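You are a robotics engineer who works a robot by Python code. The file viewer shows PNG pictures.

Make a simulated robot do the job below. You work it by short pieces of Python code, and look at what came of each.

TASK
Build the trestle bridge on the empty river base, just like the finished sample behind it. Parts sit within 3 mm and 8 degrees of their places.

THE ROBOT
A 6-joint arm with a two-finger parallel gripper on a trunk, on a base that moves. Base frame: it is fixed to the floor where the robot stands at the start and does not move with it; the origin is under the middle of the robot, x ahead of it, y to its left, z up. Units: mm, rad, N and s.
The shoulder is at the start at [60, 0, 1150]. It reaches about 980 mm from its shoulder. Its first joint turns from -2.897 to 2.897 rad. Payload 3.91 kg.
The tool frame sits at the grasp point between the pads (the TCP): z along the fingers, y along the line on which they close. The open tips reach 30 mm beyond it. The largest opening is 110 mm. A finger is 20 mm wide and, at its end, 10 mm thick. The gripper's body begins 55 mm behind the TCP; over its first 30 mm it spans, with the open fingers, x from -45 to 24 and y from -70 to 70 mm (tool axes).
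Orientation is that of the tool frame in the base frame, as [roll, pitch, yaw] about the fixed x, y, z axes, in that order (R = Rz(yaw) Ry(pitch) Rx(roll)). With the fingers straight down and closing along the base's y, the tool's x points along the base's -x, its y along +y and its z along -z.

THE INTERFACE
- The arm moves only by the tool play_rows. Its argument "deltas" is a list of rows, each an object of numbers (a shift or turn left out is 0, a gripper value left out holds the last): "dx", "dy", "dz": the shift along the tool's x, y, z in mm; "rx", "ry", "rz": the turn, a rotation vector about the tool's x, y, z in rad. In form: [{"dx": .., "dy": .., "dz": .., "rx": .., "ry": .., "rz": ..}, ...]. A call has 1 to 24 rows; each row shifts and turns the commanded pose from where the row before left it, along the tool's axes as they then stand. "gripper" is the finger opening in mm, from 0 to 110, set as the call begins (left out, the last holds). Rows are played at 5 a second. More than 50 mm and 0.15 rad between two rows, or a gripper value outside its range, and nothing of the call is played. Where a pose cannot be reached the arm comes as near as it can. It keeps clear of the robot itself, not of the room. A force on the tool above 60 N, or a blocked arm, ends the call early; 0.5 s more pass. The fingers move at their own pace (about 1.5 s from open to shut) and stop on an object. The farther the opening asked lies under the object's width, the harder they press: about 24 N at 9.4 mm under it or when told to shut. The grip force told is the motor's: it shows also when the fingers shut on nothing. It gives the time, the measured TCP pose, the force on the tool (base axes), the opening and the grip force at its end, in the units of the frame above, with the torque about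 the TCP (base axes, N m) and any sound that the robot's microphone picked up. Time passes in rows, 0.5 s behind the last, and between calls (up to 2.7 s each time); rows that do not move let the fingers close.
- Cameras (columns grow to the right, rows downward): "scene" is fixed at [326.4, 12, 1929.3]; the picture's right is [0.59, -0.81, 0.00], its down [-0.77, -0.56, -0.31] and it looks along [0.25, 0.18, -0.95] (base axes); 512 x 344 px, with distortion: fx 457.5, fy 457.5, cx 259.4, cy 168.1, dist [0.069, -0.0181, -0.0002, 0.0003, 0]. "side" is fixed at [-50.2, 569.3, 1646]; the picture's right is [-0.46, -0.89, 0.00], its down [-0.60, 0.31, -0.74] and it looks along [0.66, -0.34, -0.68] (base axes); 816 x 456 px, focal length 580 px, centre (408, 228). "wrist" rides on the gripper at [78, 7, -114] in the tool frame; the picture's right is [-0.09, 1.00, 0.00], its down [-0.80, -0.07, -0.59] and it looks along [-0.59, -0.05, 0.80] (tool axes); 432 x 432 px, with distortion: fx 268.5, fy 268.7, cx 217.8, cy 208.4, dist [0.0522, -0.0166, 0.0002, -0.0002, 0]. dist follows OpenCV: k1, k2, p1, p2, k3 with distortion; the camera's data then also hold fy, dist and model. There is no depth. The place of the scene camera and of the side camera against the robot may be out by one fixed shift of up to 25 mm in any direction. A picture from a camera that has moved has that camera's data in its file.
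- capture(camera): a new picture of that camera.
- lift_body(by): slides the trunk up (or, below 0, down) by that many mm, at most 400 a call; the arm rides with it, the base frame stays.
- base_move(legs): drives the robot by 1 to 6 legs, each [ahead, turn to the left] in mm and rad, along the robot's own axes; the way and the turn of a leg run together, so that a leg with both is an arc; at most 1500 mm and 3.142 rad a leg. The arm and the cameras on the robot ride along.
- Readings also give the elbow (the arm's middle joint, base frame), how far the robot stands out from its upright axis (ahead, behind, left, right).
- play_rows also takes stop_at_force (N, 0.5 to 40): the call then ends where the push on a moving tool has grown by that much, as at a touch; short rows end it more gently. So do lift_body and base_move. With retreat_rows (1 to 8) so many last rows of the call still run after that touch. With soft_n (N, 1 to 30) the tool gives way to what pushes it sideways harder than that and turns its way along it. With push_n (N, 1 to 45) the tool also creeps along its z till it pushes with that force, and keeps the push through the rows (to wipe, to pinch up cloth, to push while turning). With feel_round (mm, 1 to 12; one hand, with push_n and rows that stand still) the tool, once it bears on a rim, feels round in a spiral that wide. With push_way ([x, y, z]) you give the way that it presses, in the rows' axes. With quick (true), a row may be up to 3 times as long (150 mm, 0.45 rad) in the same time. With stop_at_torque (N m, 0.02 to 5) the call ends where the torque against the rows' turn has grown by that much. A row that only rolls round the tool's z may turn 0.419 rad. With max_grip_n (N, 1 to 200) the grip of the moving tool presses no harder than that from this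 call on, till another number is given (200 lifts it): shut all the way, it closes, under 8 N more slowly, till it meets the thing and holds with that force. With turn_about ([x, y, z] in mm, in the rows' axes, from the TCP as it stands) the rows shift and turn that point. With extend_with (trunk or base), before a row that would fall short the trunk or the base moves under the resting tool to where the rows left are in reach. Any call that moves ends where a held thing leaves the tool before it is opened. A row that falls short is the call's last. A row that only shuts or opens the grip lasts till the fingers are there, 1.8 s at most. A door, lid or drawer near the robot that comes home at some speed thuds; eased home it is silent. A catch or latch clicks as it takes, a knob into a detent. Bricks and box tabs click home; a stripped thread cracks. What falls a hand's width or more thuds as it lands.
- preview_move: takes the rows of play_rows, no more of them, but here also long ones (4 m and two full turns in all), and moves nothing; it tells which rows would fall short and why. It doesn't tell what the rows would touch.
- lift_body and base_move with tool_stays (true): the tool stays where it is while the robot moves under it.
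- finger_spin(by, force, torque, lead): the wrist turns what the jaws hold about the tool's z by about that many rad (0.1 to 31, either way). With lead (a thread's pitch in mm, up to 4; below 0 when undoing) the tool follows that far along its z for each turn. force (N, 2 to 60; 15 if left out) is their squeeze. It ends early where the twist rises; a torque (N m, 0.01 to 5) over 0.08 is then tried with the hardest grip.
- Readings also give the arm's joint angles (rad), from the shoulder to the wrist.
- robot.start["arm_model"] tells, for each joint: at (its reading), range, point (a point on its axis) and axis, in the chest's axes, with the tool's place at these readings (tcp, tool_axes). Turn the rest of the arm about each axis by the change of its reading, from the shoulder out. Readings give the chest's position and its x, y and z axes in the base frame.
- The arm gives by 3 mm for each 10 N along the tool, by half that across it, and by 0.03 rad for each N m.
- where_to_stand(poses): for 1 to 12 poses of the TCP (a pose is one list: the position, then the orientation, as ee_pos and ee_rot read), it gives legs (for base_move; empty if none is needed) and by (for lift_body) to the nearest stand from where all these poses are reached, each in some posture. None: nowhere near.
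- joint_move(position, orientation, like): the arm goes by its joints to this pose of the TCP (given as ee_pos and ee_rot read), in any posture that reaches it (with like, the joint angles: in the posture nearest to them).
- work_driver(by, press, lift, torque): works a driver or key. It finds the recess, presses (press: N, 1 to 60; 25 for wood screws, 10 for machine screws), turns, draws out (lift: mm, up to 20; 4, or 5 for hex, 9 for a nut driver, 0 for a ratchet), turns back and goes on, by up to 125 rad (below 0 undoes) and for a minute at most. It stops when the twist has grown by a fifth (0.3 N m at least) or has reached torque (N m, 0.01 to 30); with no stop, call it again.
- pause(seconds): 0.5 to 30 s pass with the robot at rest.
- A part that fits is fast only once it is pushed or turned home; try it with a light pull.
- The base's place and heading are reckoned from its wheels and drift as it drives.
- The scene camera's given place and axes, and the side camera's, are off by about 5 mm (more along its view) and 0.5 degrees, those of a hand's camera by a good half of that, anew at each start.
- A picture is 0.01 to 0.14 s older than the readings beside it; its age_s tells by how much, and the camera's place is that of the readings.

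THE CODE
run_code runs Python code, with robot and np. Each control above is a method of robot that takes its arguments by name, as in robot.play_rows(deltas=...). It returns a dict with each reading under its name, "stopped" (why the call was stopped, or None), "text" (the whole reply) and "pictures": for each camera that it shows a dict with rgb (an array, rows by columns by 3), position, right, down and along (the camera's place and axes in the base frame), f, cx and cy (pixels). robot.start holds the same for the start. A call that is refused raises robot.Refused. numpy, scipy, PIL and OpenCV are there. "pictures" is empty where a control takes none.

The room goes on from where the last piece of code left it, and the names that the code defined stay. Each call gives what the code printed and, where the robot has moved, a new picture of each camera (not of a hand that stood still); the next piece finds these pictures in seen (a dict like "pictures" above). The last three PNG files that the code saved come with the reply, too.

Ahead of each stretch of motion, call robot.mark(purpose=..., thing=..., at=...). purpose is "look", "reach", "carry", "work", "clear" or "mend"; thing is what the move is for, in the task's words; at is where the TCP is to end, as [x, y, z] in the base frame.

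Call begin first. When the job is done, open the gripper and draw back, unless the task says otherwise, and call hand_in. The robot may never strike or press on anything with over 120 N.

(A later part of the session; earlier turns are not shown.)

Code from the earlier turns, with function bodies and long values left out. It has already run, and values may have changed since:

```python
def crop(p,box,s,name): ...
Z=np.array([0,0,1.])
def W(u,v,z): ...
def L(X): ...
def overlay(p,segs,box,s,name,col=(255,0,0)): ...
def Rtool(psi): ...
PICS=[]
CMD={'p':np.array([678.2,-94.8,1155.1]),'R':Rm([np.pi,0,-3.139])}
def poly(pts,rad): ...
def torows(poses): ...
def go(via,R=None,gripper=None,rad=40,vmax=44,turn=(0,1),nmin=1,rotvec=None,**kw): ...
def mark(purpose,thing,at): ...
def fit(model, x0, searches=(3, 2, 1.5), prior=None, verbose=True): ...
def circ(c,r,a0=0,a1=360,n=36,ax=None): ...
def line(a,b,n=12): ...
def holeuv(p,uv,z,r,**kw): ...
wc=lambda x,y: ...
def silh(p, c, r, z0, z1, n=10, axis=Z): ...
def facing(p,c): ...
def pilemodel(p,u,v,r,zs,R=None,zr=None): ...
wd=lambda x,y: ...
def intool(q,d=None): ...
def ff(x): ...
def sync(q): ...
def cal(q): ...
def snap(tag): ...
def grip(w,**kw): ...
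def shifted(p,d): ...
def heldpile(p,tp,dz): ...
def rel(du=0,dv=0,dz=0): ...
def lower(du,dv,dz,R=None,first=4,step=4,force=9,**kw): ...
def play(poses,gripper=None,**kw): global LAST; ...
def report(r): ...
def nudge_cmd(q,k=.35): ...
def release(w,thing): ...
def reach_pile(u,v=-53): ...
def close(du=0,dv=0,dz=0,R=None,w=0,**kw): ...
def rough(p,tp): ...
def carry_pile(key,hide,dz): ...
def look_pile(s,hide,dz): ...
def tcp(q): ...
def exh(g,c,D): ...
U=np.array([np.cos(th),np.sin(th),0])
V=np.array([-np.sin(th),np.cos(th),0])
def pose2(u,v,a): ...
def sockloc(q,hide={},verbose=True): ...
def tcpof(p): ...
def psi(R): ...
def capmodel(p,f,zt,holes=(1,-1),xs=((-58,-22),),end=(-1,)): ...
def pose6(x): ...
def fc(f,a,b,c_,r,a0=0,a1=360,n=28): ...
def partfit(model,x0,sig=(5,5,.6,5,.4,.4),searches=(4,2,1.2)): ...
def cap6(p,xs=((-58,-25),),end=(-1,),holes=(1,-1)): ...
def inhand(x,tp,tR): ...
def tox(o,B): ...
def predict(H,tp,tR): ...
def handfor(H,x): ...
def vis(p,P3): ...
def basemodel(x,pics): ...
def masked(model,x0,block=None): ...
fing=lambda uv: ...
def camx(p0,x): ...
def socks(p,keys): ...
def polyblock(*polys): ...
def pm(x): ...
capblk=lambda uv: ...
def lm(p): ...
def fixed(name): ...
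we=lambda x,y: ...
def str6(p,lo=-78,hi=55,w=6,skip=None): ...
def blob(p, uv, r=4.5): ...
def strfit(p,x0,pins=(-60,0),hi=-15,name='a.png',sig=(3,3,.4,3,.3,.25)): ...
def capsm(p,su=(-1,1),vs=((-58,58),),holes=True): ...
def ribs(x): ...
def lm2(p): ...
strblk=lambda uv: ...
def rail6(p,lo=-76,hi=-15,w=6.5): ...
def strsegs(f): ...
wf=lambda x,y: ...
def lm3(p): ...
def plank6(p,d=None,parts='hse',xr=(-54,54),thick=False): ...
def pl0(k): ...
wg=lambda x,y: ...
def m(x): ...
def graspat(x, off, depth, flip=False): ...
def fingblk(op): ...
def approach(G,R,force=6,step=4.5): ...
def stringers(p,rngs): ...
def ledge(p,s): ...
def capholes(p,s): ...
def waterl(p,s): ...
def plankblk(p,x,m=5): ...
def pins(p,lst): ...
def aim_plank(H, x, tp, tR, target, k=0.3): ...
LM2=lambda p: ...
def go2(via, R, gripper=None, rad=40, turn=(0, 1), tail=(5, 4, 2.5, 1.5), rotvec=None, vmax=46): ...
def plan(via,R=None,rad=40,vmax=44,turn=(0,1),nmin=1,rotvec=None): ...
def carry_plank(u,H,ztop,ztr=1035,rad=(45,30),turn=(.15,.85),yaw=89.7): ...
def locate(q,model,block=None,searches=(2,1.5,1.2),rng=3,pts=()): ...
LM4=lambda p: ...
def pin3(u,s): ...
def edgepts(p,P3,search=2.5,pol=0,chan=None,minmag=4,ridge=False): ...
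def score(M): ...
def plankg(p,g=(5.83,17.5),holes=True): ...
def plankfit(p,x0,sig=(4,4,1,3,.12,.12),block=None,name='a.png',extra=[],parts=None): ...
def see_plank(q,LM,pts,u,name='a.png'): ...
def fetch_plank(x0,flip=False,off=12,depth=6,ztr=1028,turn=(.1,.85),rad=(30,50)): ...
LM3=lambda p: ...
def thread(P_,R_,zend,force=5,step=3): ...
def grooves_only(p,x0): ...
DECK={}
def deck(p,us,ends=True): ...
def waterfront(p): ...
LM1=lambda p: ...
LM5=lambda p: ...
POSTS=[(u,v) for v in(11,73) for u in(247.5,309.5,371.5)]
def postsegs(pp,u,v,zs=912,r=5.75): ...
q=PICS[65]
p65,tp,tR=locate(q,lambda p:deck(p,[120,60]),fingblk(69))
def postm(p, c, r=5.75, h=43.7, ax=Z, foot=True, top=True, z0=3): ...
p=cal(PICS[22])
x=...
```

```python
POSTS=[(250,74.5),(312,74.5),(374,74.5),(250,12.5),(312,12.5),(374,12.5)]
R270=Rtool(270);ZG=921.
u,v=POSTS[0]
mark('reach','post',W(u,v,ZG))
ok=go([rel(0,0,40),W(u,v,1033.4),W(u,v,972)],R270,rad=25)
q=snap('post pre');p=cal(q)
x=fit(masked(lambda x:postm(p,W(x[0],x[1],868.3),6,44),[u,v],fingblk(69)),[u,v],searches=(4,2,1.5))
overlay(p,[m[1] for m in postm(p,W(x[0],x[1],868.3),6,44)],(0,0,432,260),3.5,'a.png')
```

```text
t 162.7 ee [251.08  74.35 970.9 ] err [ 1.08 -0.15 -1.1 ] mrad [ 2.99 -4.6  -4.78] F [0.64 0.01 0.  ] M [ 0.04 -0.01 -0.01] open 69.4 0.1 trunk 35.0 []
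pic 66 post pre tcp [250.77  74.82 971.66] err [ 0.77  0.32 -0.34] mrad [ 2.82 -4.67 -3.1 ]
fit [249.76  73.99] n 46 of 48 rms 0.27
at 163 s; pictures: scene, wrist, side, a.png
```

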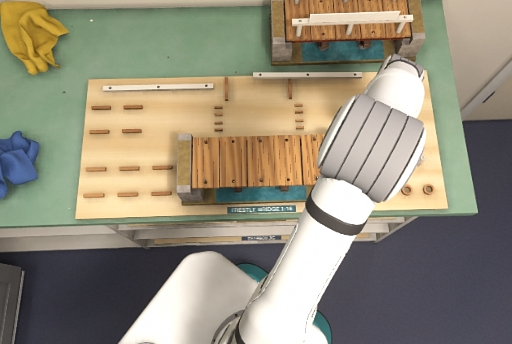

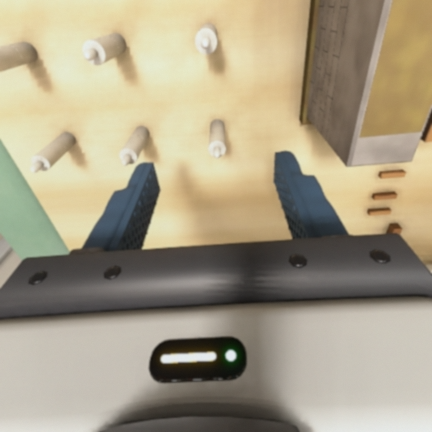

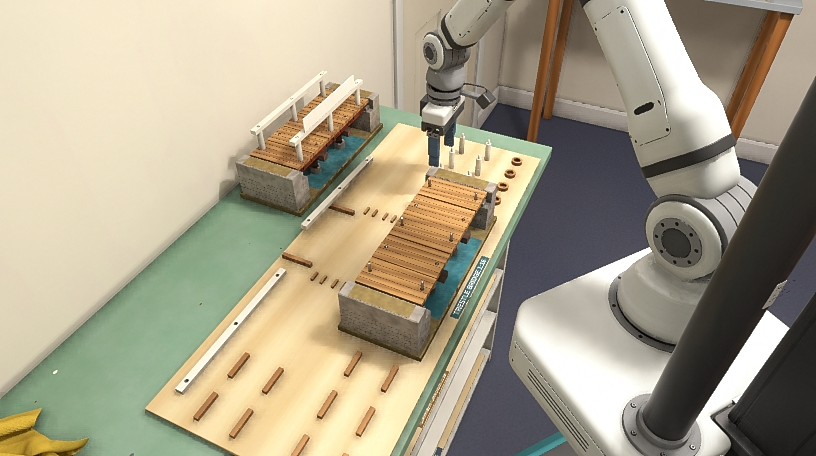

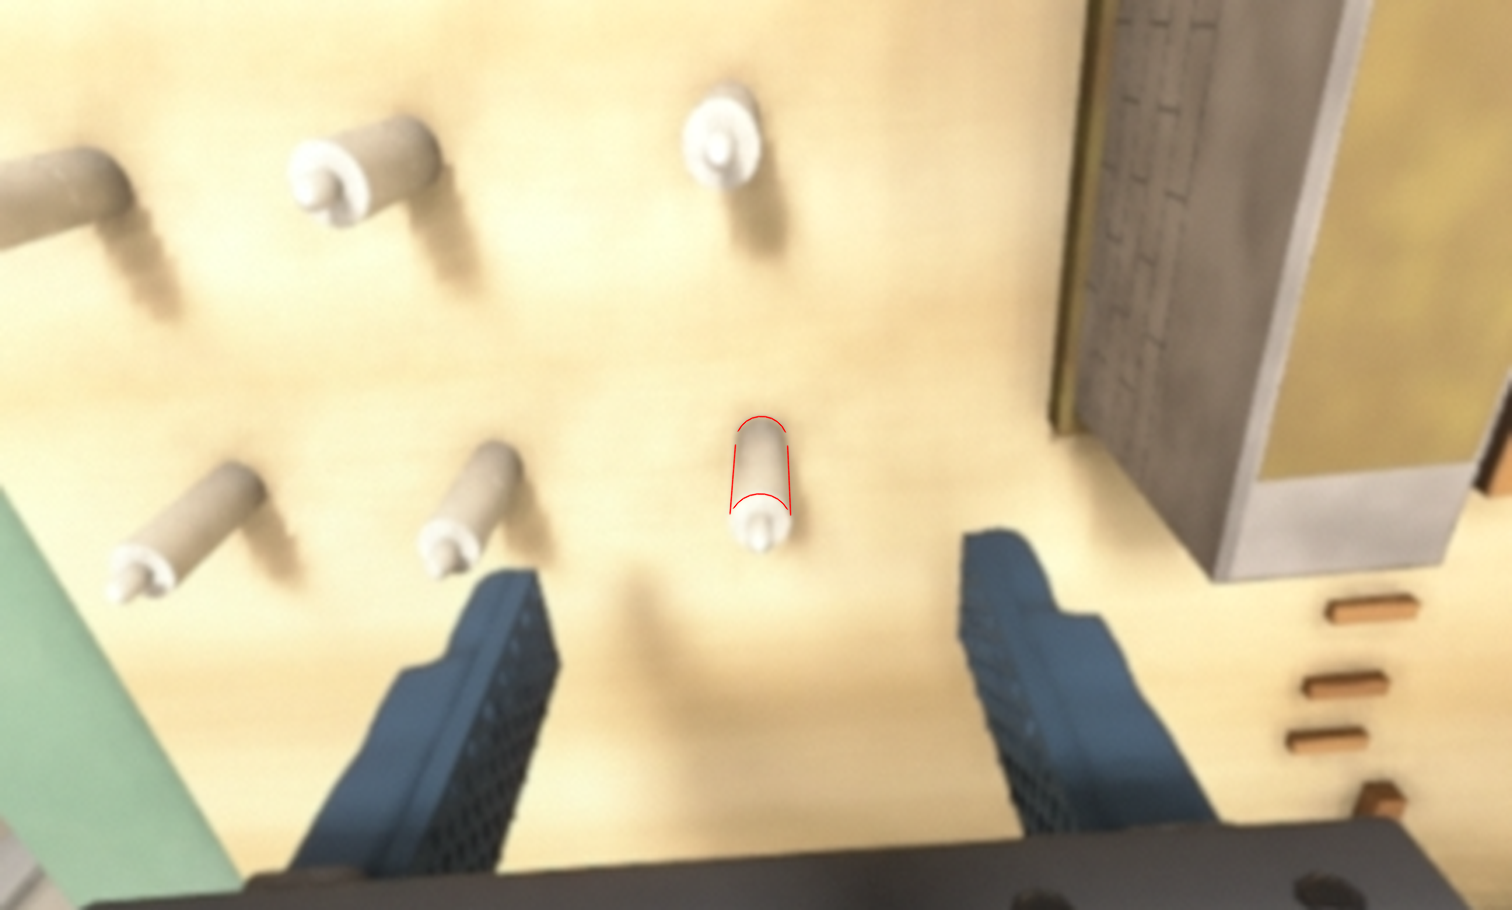

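```python
for (u,v) in POSTS[1:]:
    try: fit(masked(lambda x:postm(p,W(x[0],x[1],868.3),6,44),[u,v],fingblk(69)),[u,v],searches=(3,2,1.5))
    except Exception as e: print(e)
u,v=249.8,74.2
ok=go([W(u,v,950),W(u,v,ZG)],R270,gripper=25,vmax=14)
q=snap('post at');p=cal(q)
def postin(q,op,u,v,name='a.png'):
    p=cal(q);tp,tR=tcp(q)
    mm=masked(lambda x:postm(p,W(x[0],x[1],x[2]),6,44),[u,v,868.3],None)
    x=fit(mm,[u,v,868.3],searches=(3,2,1.5),prior=lambda x:[(x[2]-868.3)*.3])
    print('foot in tool',tR.T@(W(*x)-tp))
    overlay(p,[m[1] for m in mm(x)],(150,95,280,245),7,name);return x
x=postin(q,25,u,v)
```

```text
fit [311.66  74.28] n 31 of 34 rms 0.32
fit [373.59  74.34] n 37 of 48 rms 0.35
fit [249.82  12.21] n 44 of 48 rms 0.44
fit [311.88  12.31] n 35 of 48 rms 0.4
fit [373.99  12.5 ] n 20 of 27 rms 0.36
t 164.3 ee [251.11  74.71 919.9 ] err [ 1.31  0.51 -1.1 ] mrad [ 2.99 -4.6  -4.78] F [ 0.3  -0.75  0.  ] M [0.01 0.01 0.01] open 25.0 0.0 trunk 35.0 []
pic 67 post at tcp [250.31  73.5  922.18] err [ 0.51 -0.7   1.18] mrad [ 3.22 -3.93 -5.42]
fit [248.85  73.54 868.96] n 49 of 48 rms 0.31
foot in tool [ 0.14  1.67 53.22]
at 164 s; pictures: scene, wrist, side, a.png
```

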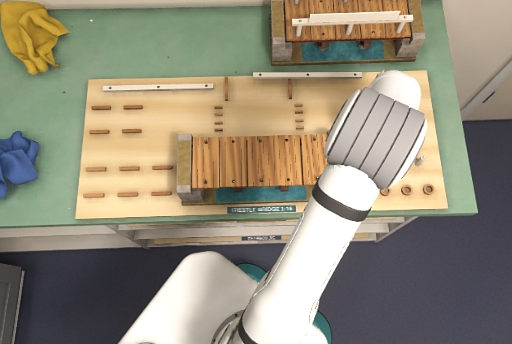

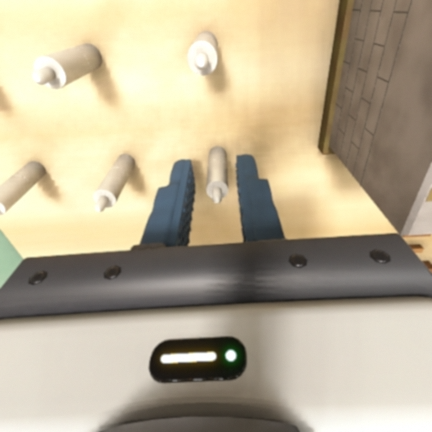

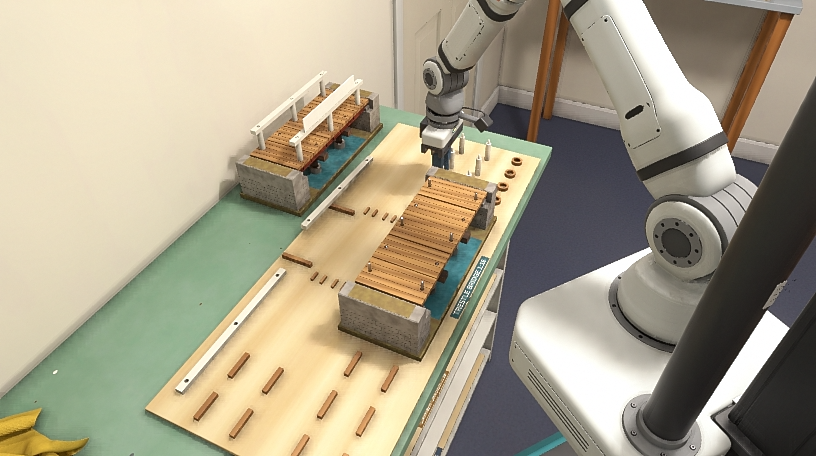

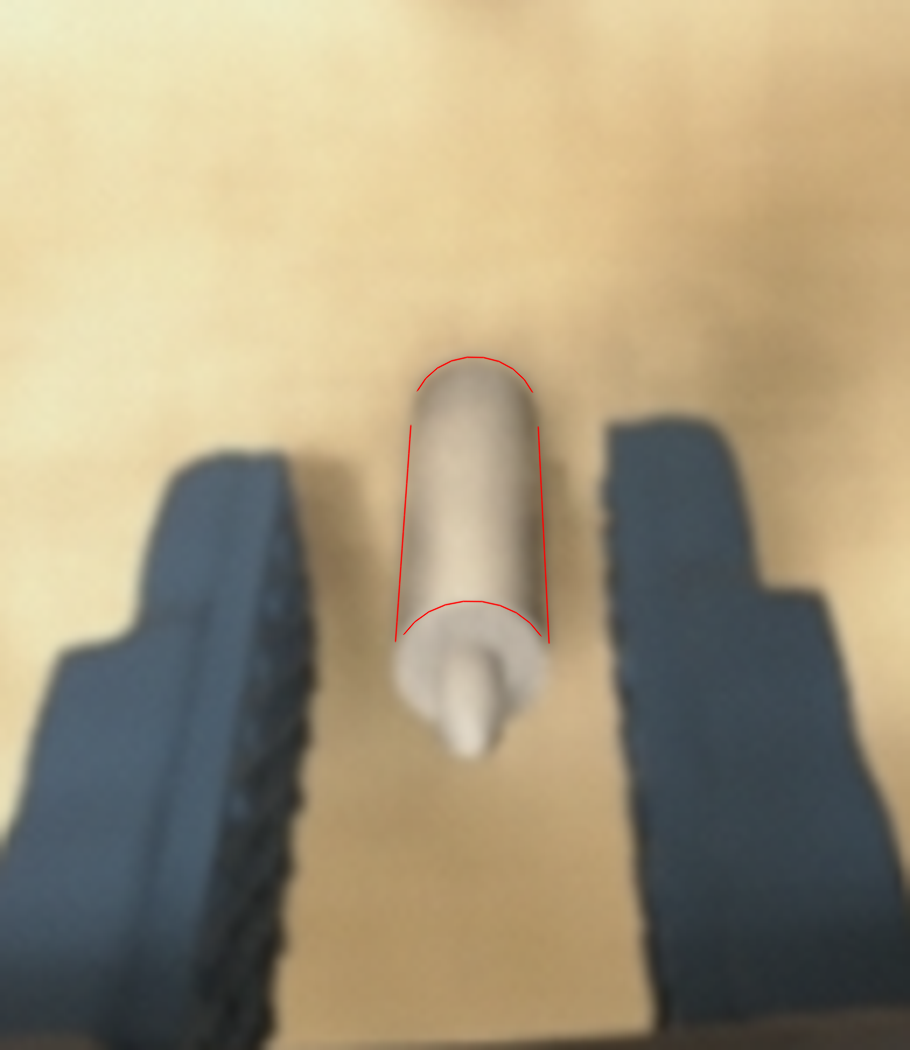

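```python
close(-1.4,0,0,w=0)
q=snap('post held')
x=postin(q,12,249.5,74.2)
```

```text
t 165.0 ee [249.43  75.01 922.3 ] err [1.03 0.81 1.3 ] mrad [ 2.99 -4.6  -4.78] F [0.2 0.1 0.1] M [-0.01  0.01 -0.01] open 10.4 23.7 trunk 35.0 []
pic 68 post held tcp [247.9   73.58 921.4 ] err [-0.5  -0.62  0.4 ] mrad [ 4.67 -4.54 -5.37]
fit [248.56  75.47 864.18] n 44 of 48 rms 0.59
foot in tool [-1.63 -0.39 57.23]
at 165 s; pictures: scene, wrist, side, a.png
```

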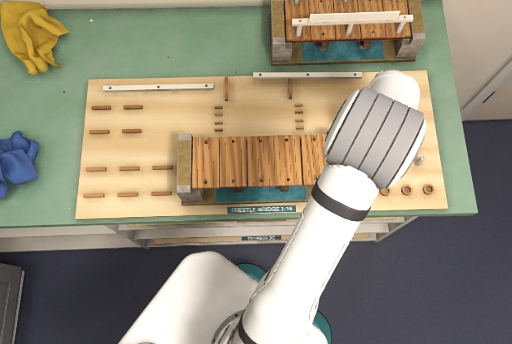

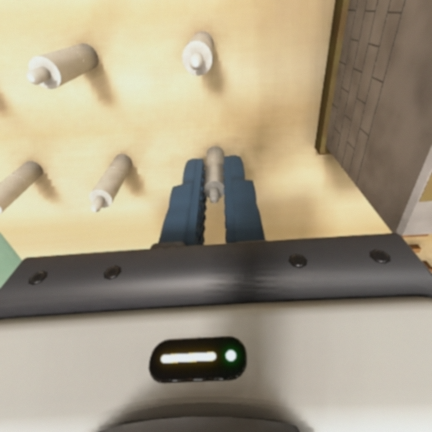

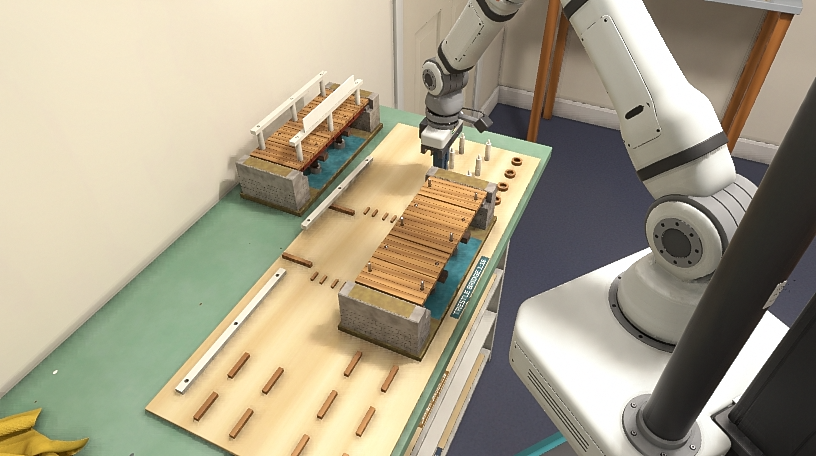

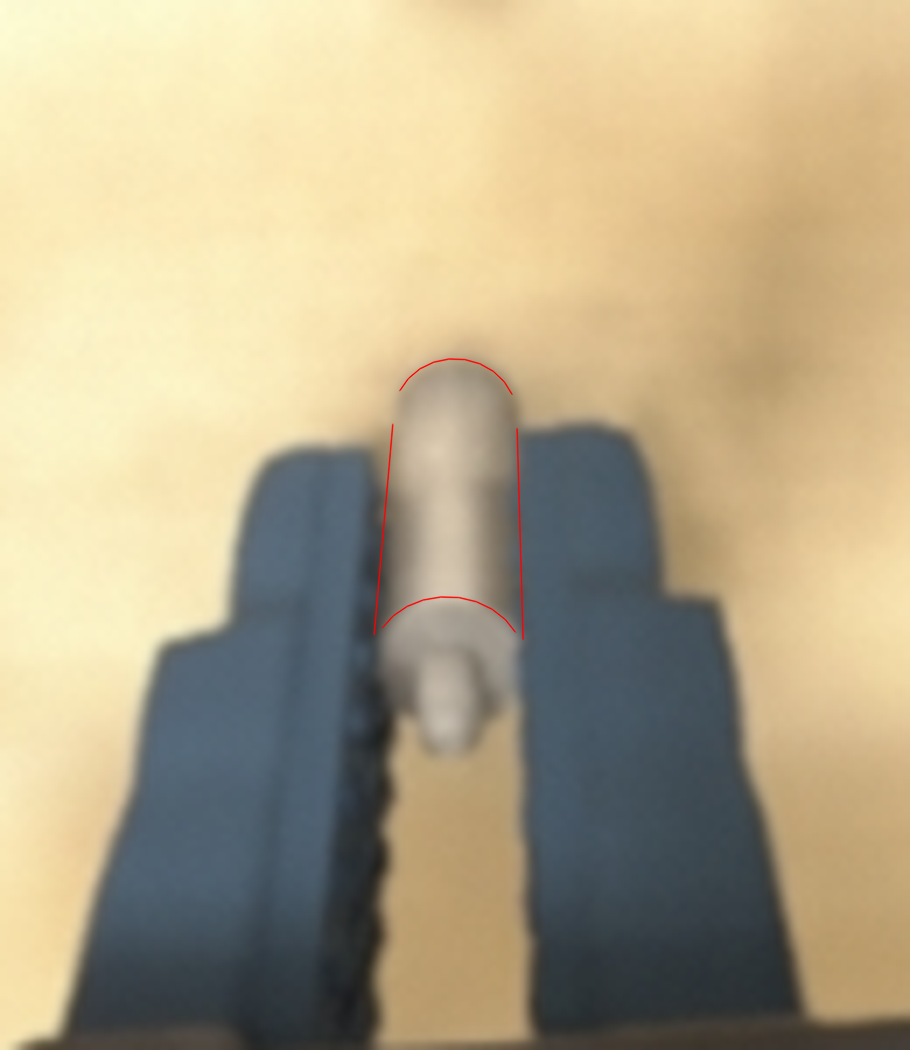

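```python
HP=np.array([.1,-.35,53.2])
def overpin(u,s,H,gap=4):return pin3(u,s)+gap*Z-R270@H
def carry_post(u,s,H,zt=1054,bias=(0,0)):
    T=overpin(u,s,H)+bias[0]*U+bias[1]*V;a=L(CMD['p']);b=L(T)
    mark('carry','post',T-(4+16.4)*Z)
    return go2([W(a[0],a[1],zt),W(b[0]+12,b[1],zt),T],R270,rad=45,tail=(4,2.5,1.5))
ok=carry_post(-120,1,HP,bias=(-.5,0))
q=snap('post over')
p,tp,tR=locate(q,lambda p:deck(p,[-120,-60]),fingblk(11));print(L(tp),psi(tR))
print('foot',L(tp+tR@HP),'pin',L(pin3(-120,1)))
overlay(p,p['segs']+[m[1] for m in postm(p,tp+tR@HP,6,44)]+[circ(pin3(-120,1)-16.4*Z,2.5)],(60,20,400,245),4.4,'a.png')
crop(p,(180,110,250,210),10,'b.png')
```

```text
t 168.6 ee [-120.28   47.63 1036.2 ] err [-0.23  1.43  0.6 ] mrad [ 2.99 -4.6  -4.78] F [-0.64 -0.01 -0.4 ] M [0.02 0.01 0.01] open 10.4 23.6 trunk 35.0 []
pic 69 post over tcp [-119.45   46.86 1036.74] err [0.6  0.66 1.14] mrad [ 4.02 -3.36 -5.65]
fit [-0.77 -0.55  0.95  0.18 -0.31 -1.2 ] n 146 of 147 rms 0.1
[-120.09   46.32 1037.7 ] 269.6079503870196
foot [-119.54   46.44  984.5 ] pin [-119.2   46.1  978.4]
at 169 s; pictures: scene, wrist, side, a.png, b.png
```

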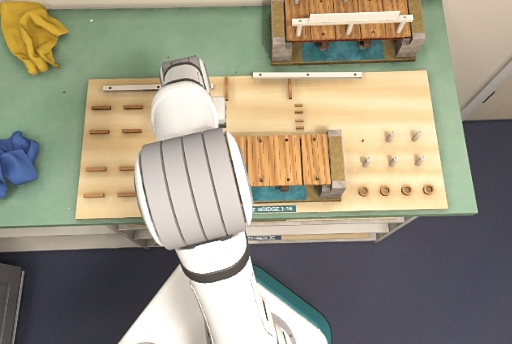

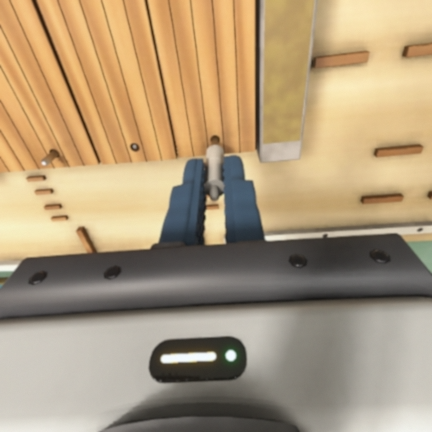

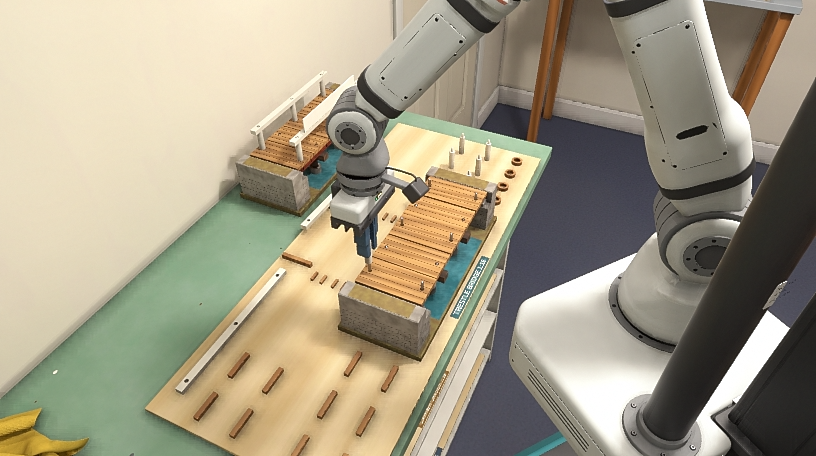

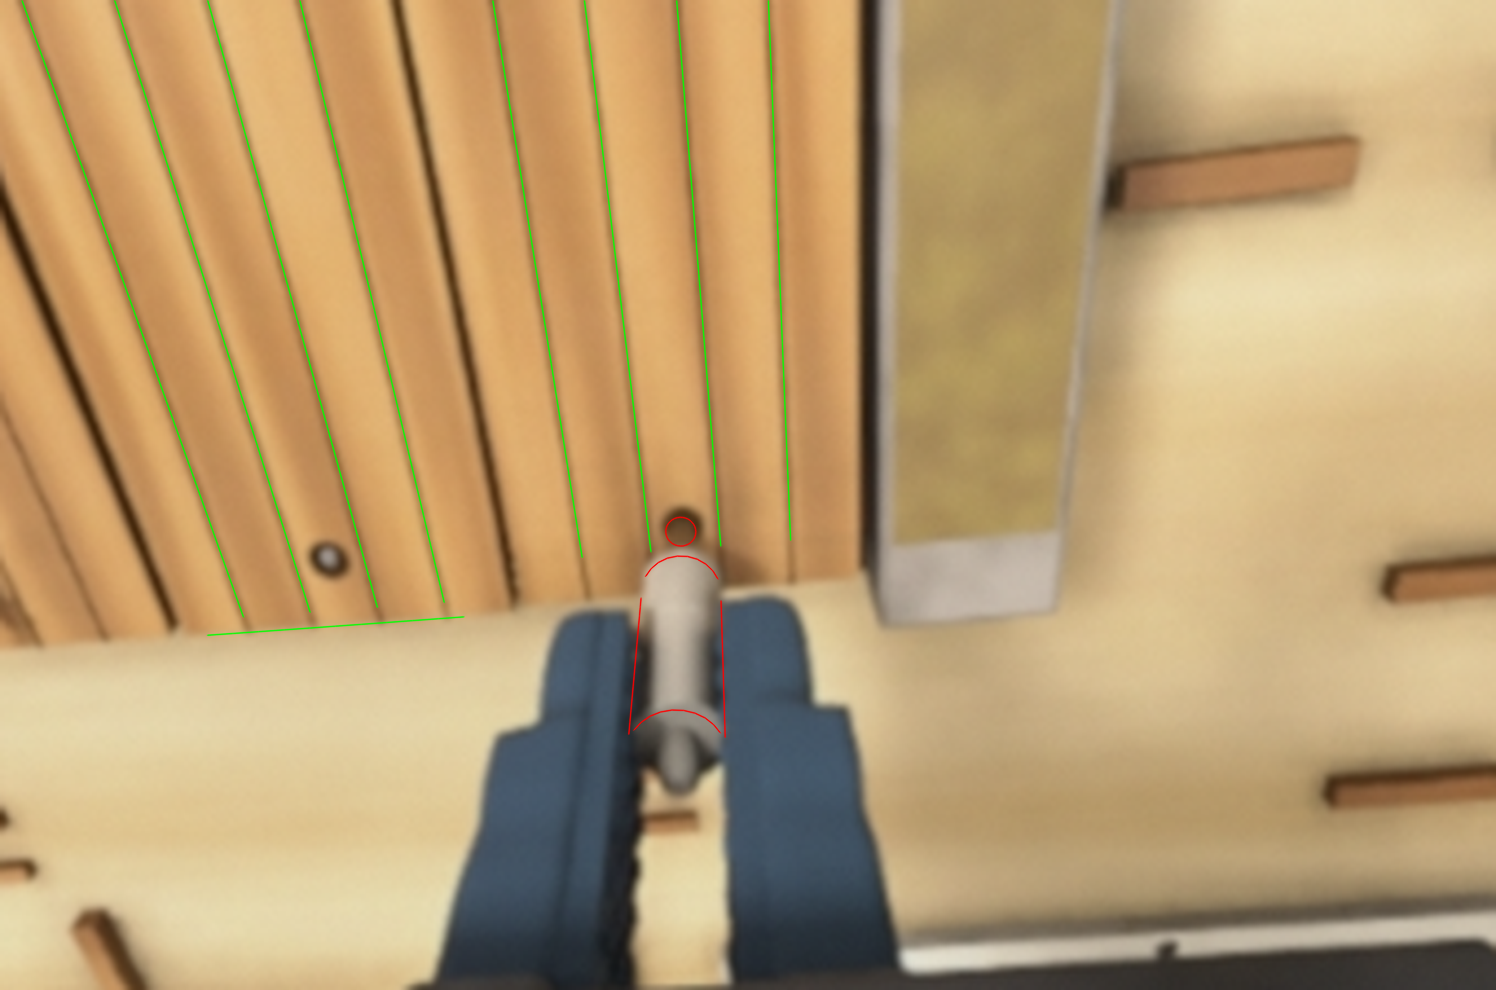

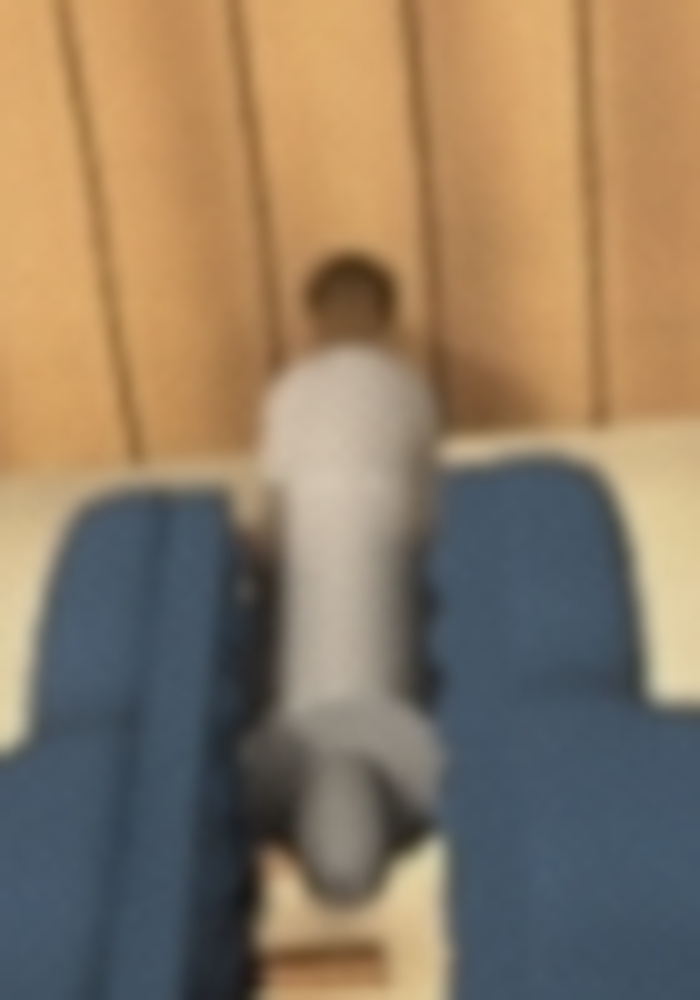

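```python
def footfit(q,H0=HP,name=None,zfix=53.2):
    p=cal(q);tp,tR=tcpof(p)
    def m(x):
        c=tp+tR@np.array([x[0],x[1],zfix]);ax=(tR[:,0],tR[:,1])
        return [(p,circ(c,6,-80,80,24,ax=ax),dict(chan=[1,0,-1],minmag=4))]
    x=fit(m,H0[:2],searches=(3,2,1.5))
    if name:overlay(p,[k[1] for k in m(x)],(185,125,245,210),12,name)
    return np.r_[x,zfix]
for i,n in zip((67,68,69),'abc'):print(footfit(PICS[i],name=n+'.png'))
for i in (67,68,69):
    im=PICS[i]['rgb'].astype(float);c=218 if i==67 else 215
    print(i,[ (r,int(im[r,c-1:c+2].mean()),int((im[r,c-1:c+2,0]-im[r,c-1:c+2,2]).mean())) for r in list(range(141,151))+list(range(177,185))+list(range(198,206))])
```

```text
fit [-0.04  1.68] n 24 of 24 rms 0.12
[-0.04  1.68 53.2 ]
fit [-0.01 -0.05] n 24 of 24 rms 0.14
[-0.01 -0.05 53.2 ]
fit [1.24 0.04] n 24 of 24 rms 0.33
[ 1.24  0.04 53.2 ]
67 [(141, 190, 74), (142, 186, 74), (143, 182, 72), (144, 177, 68), (145, 168, 59), (146, 157, 48), (147, 150, 39), (148, 149, 33), (149, 152, 32), (150, 155, 32), (177, 196, 40), (178, 197, 40), (179, 197, 38), (180, 194, 34), (181, 182, 29), (182, 179, 25), (183, 178, 24), (184, 179, 23), (198, 187, 26), (199, 188, 26), (200, 188, 27), (201, 183, 32), (202, 173, 41), (203, 161, 51), (204, 156, 60), (205, 156, 65)]
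68 [(141, 199, 78), (142, 194, 77), (143, 187, 74), (144, 181, 69), (145, 173, 61), (146, 159, 49), (147, 149, 39), (148, 148, 34), (149, 153, 32), (150, 159, 33), (177, 190, 36), (178, 190, 35), (179, 190, 33), (180, 184, 30), (181, 167, 26), (182, 157, 22), (183, 155, 19), (184, 155, 18), (198, 166, 23), (199, 160, 23), (200, 152, 24), (201, 148, 29), (202, 148, 40), (203, 154, 52), (204, 158, 62), (205, 157, 66)]
69 [(141, 78, 61), (142, 81, 62), (143, 89, 58), (144, 119, 50), (145, 156, 42), (146, 171, 36), (147, 175, 34), (148, 176, 34), (149, 177, 34), (150, 178, 34), (177, 164, 24), (178, 163, 23), (179, 156, 21), (180, 147, 18), (181, 141, 17), (182, 140, 17), (183, 139, 17), (184, 132, 16), (198, 95, 19), (199, 94, 28), (200, 113, 40), (201, 141, 54), (202, 150, 63), (203, 136, 65), (204, 101, 66), (205, 84, 71)]
at 169 s; pictures: a.png, b.png, c.png
```

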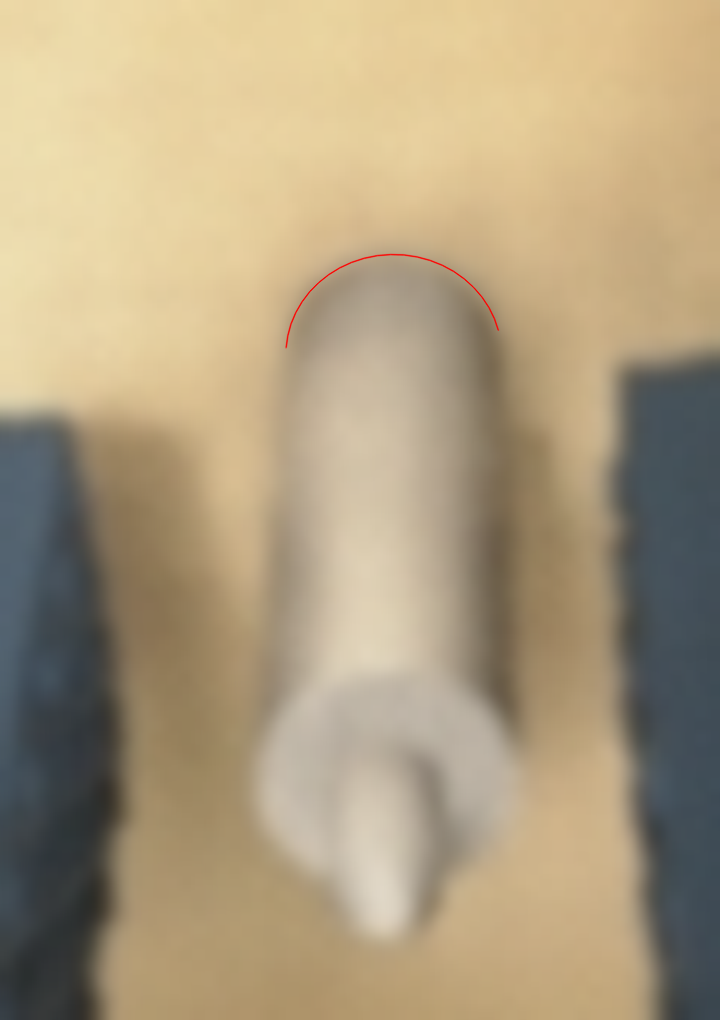

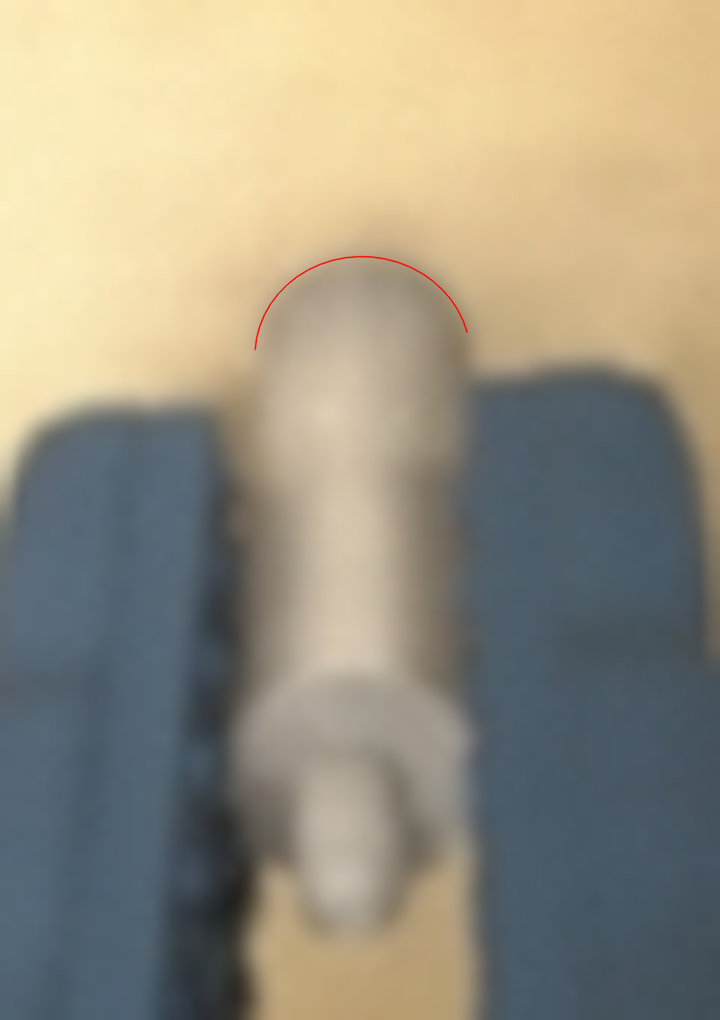

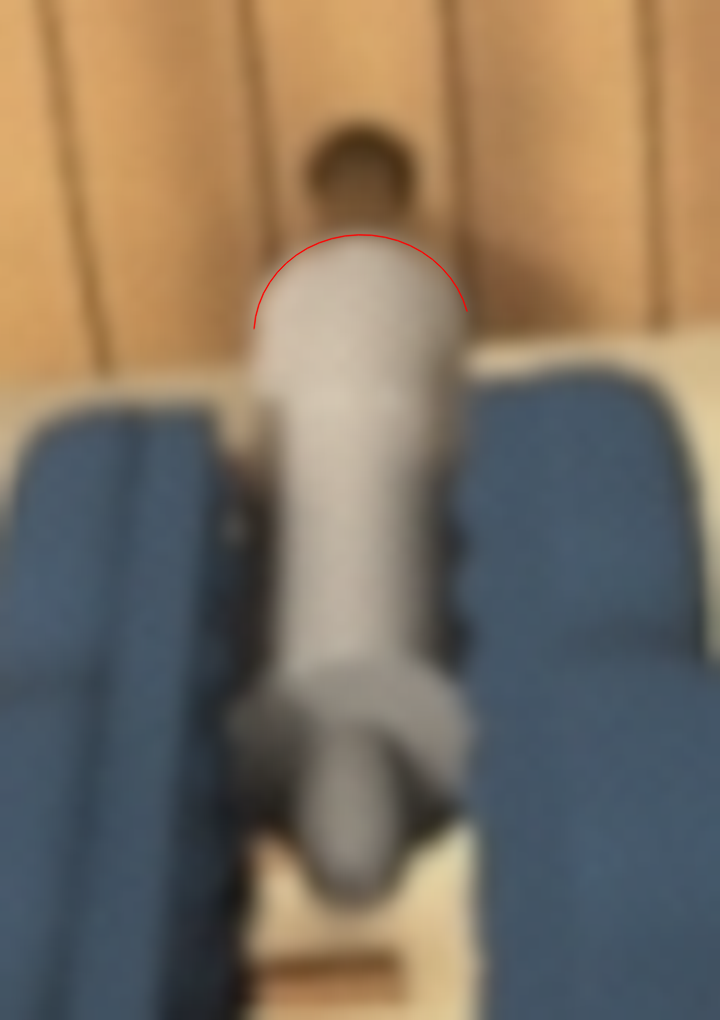

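```python
ok=lower(.5,0,24,first=3,step=3.5,force=6)
q=snap('post on')
p,tp,tR=locate(q,lambda p:deck(p,[-120,-60]),fingblk(11));print(L(tp),psi(tR))
H=footfit(q,name='b.png');print('foot',L(tp+tR@H))
overlay(p,p['segs']+[m[1] for m in postm(p,pin3(-120,1)-16.4*Z,6,44)],(60,20,400,245),4.4,'a.png')
```

```text
t 170.6 ee [-119.59   47.86 1017.8 ] err [-0.04  1.66  6.2 ] mrad [ 4.99 -4.6  -4.78] F [-0.61  0.35  0.7 ] M [-0.02 -0.01  0.  ] open 10.4 23.8 trunk 35.0 ["stopped in row 7: the force on the tool changed by as much as was asked; the commanded pose now lies on the row's line, as far along as the tool got"]
cmd now [-119.55   46.2  1018.81]
pic 70 post on tcp [-118.49   46.78 1016.82] err [ 1.06  0.58 -1.99] mrad [ 3.6 -5.1 -4.4]
fit [-1.03 -0.81  0.32  0.63  0.28 -1.75] n 144 of 138 rms 0.1
[-119.41   46.02 1017.19] 269.6481276044565
fit [ 0.86 -0.06] n 23 of 24 rms 0.34
foot [-119.1    45.38  963.99]
at 171 s; pictures: scene, wrist, side, b.png, a.png
```

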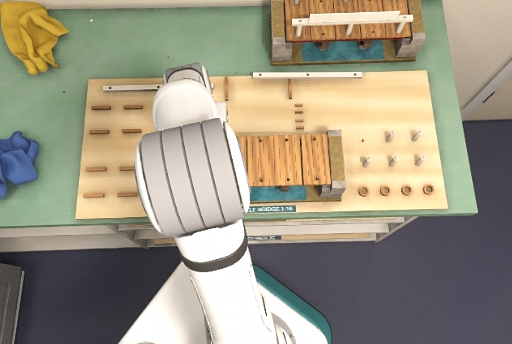

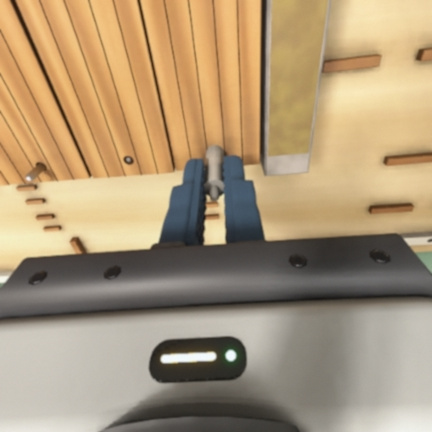

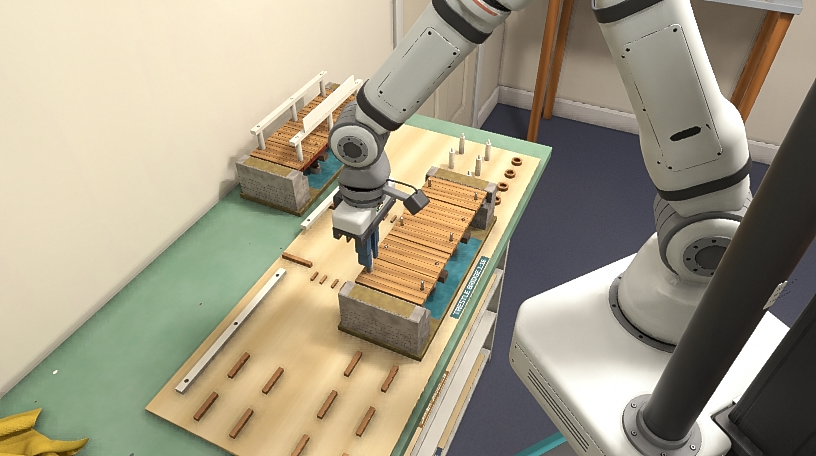

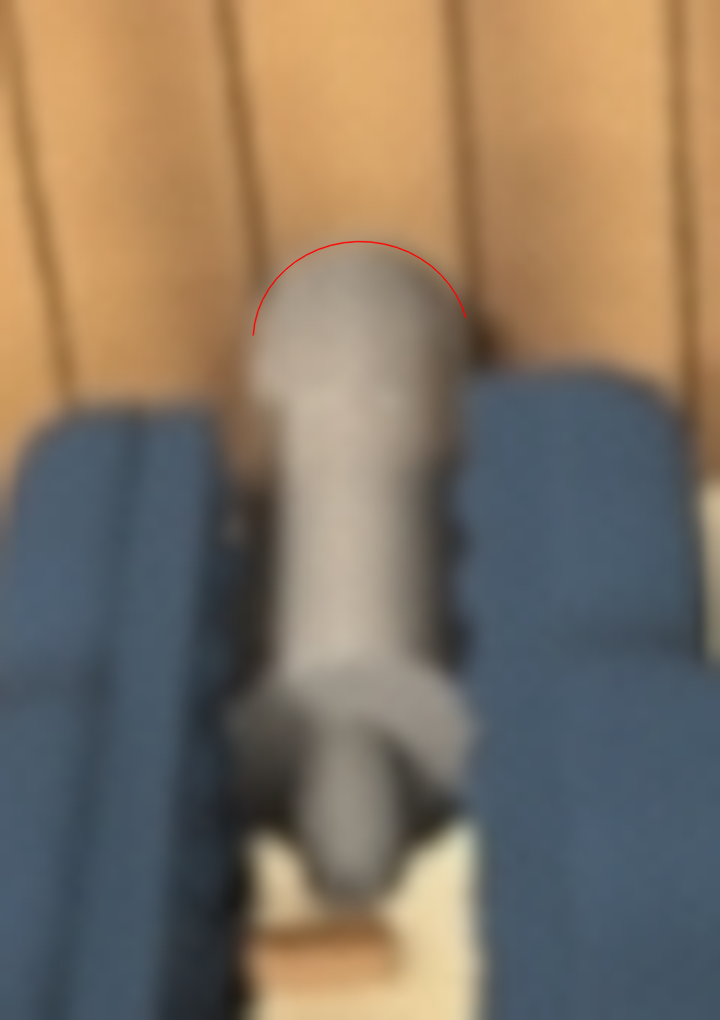

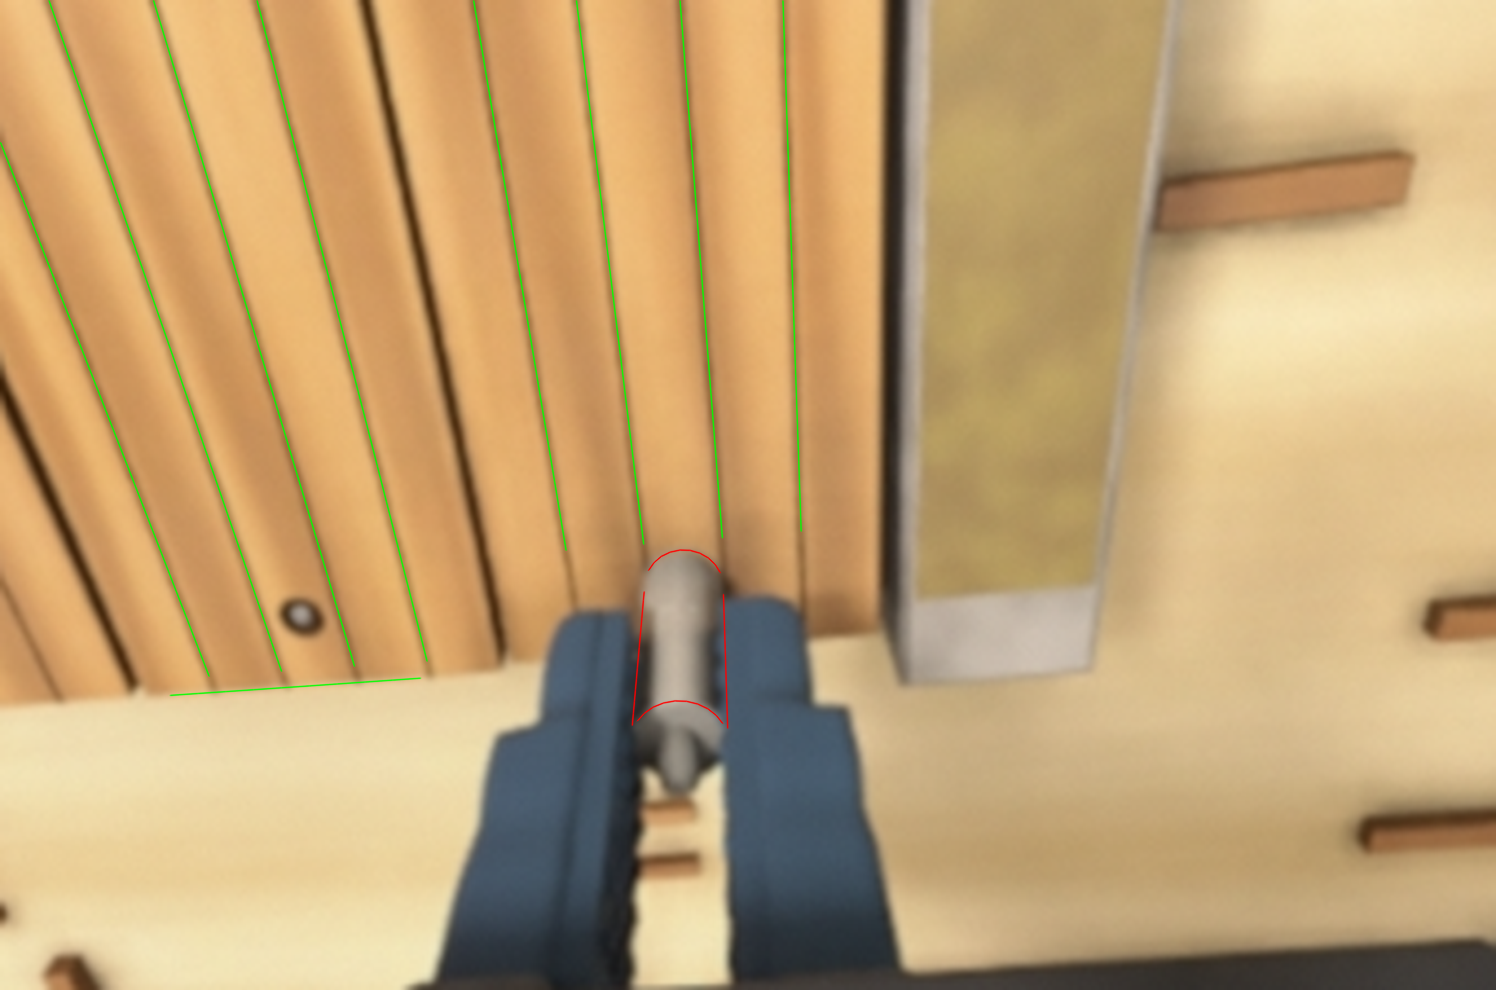

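```python
CMD['p']=CMD['p']+Z*(L(tp)[2]-.7-L(CMD['p'])[2])
POSTS=[(249.8,74.2),(311.8,74.3),(373.8,74.3),(249.8,12.3),(311.8,12.3),(373.8,12.3)]
def postin(q,u,v,name='a.png',sil=True):
    p=cal(q);tp,tR=tcpof(p)
    def m(x):
        c=W(*x);a=facing(p,c)
        M=[(p,circ(c,6,a-80,a+80,20),dict(chan=[1,0,-1],minmag=4)),(p,circ(c+44*Z,6,a-60,a+60,16),dict(chan=[1,0,-.6],minmag=2))]
        return M+([(p,s_,dict(chan=[1,0,-1],minmag=3)) for s_ in silh(p,c,6,3,41,14)] if sil else [])
    x=fit(m,[u,v,868.3],searches=(4,2,1.5),prior=lambda x:[(x[2]-868.3)*.5])
    H=tR.T@(W(*x)-tp);print('foot in tool',H)
    overlay(p,[k[1] for k in m(x)],(150,95,280,245),5,name);return H
def reach_post(k,bias=(-1.1,0),zt=1060):
    u,v=POSTS[k];G=W(u+bias[0],v+bias[1],ZG);a=L(CMD['p']);mark('reach','post',G)
    return go2([W(a[0],a[1],zt+14),W(u-8,v,zt+4),W(u+bias[0],v+bias[1],975),G],R270,rad=26,tail=(7,5,3,1.5))
print(postin(PICS[67],249,73.5))
release(25,'post')
ok=reach_post(1)
q=snap('post at');H=postin(q,*POSTS[1])
```

```text
fit [248.87  73.81 868.66] n 62 of 64 rms 0.29
foot in tool [-0.13  1.66 53.51]
[-0.13  1.66 53.51]
t 171.2 ee [-119.53   47.94 1017.5 ] err [0.02 1.74 1.01] mrad [ 2.99 -4.6  -4.78] F [ 0.23  0.46 -0.2 ] M [-0.04  0.03  0.  ] open 24.4 0.0 trunk 35.0 ['mean force: [0.01, 0.33, 0.4]']
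t 175.6 ee [311.64  74.81 922.3 ] err [0.94 0.51 1.3 ] mrad [ 2.99 -4.6  -4.78] F [-0.63  0.49 -0.6 ] M [0.01 0.02 0.01] open 24.4 0.0 trunk 35.0 []
pic 71 post at tcp [311.92  73.8  923.19] err [ 1.22 -0.5   2.19] mrad [ 3.34 -3.51 -6.31]
fit [312.49  73.87 868.81] n 62 of 64 rms 0.33
foot in tool [ 0.12 -0.38 54.38]
at 176 s; pictures: scene, wrist, side, a.png
```

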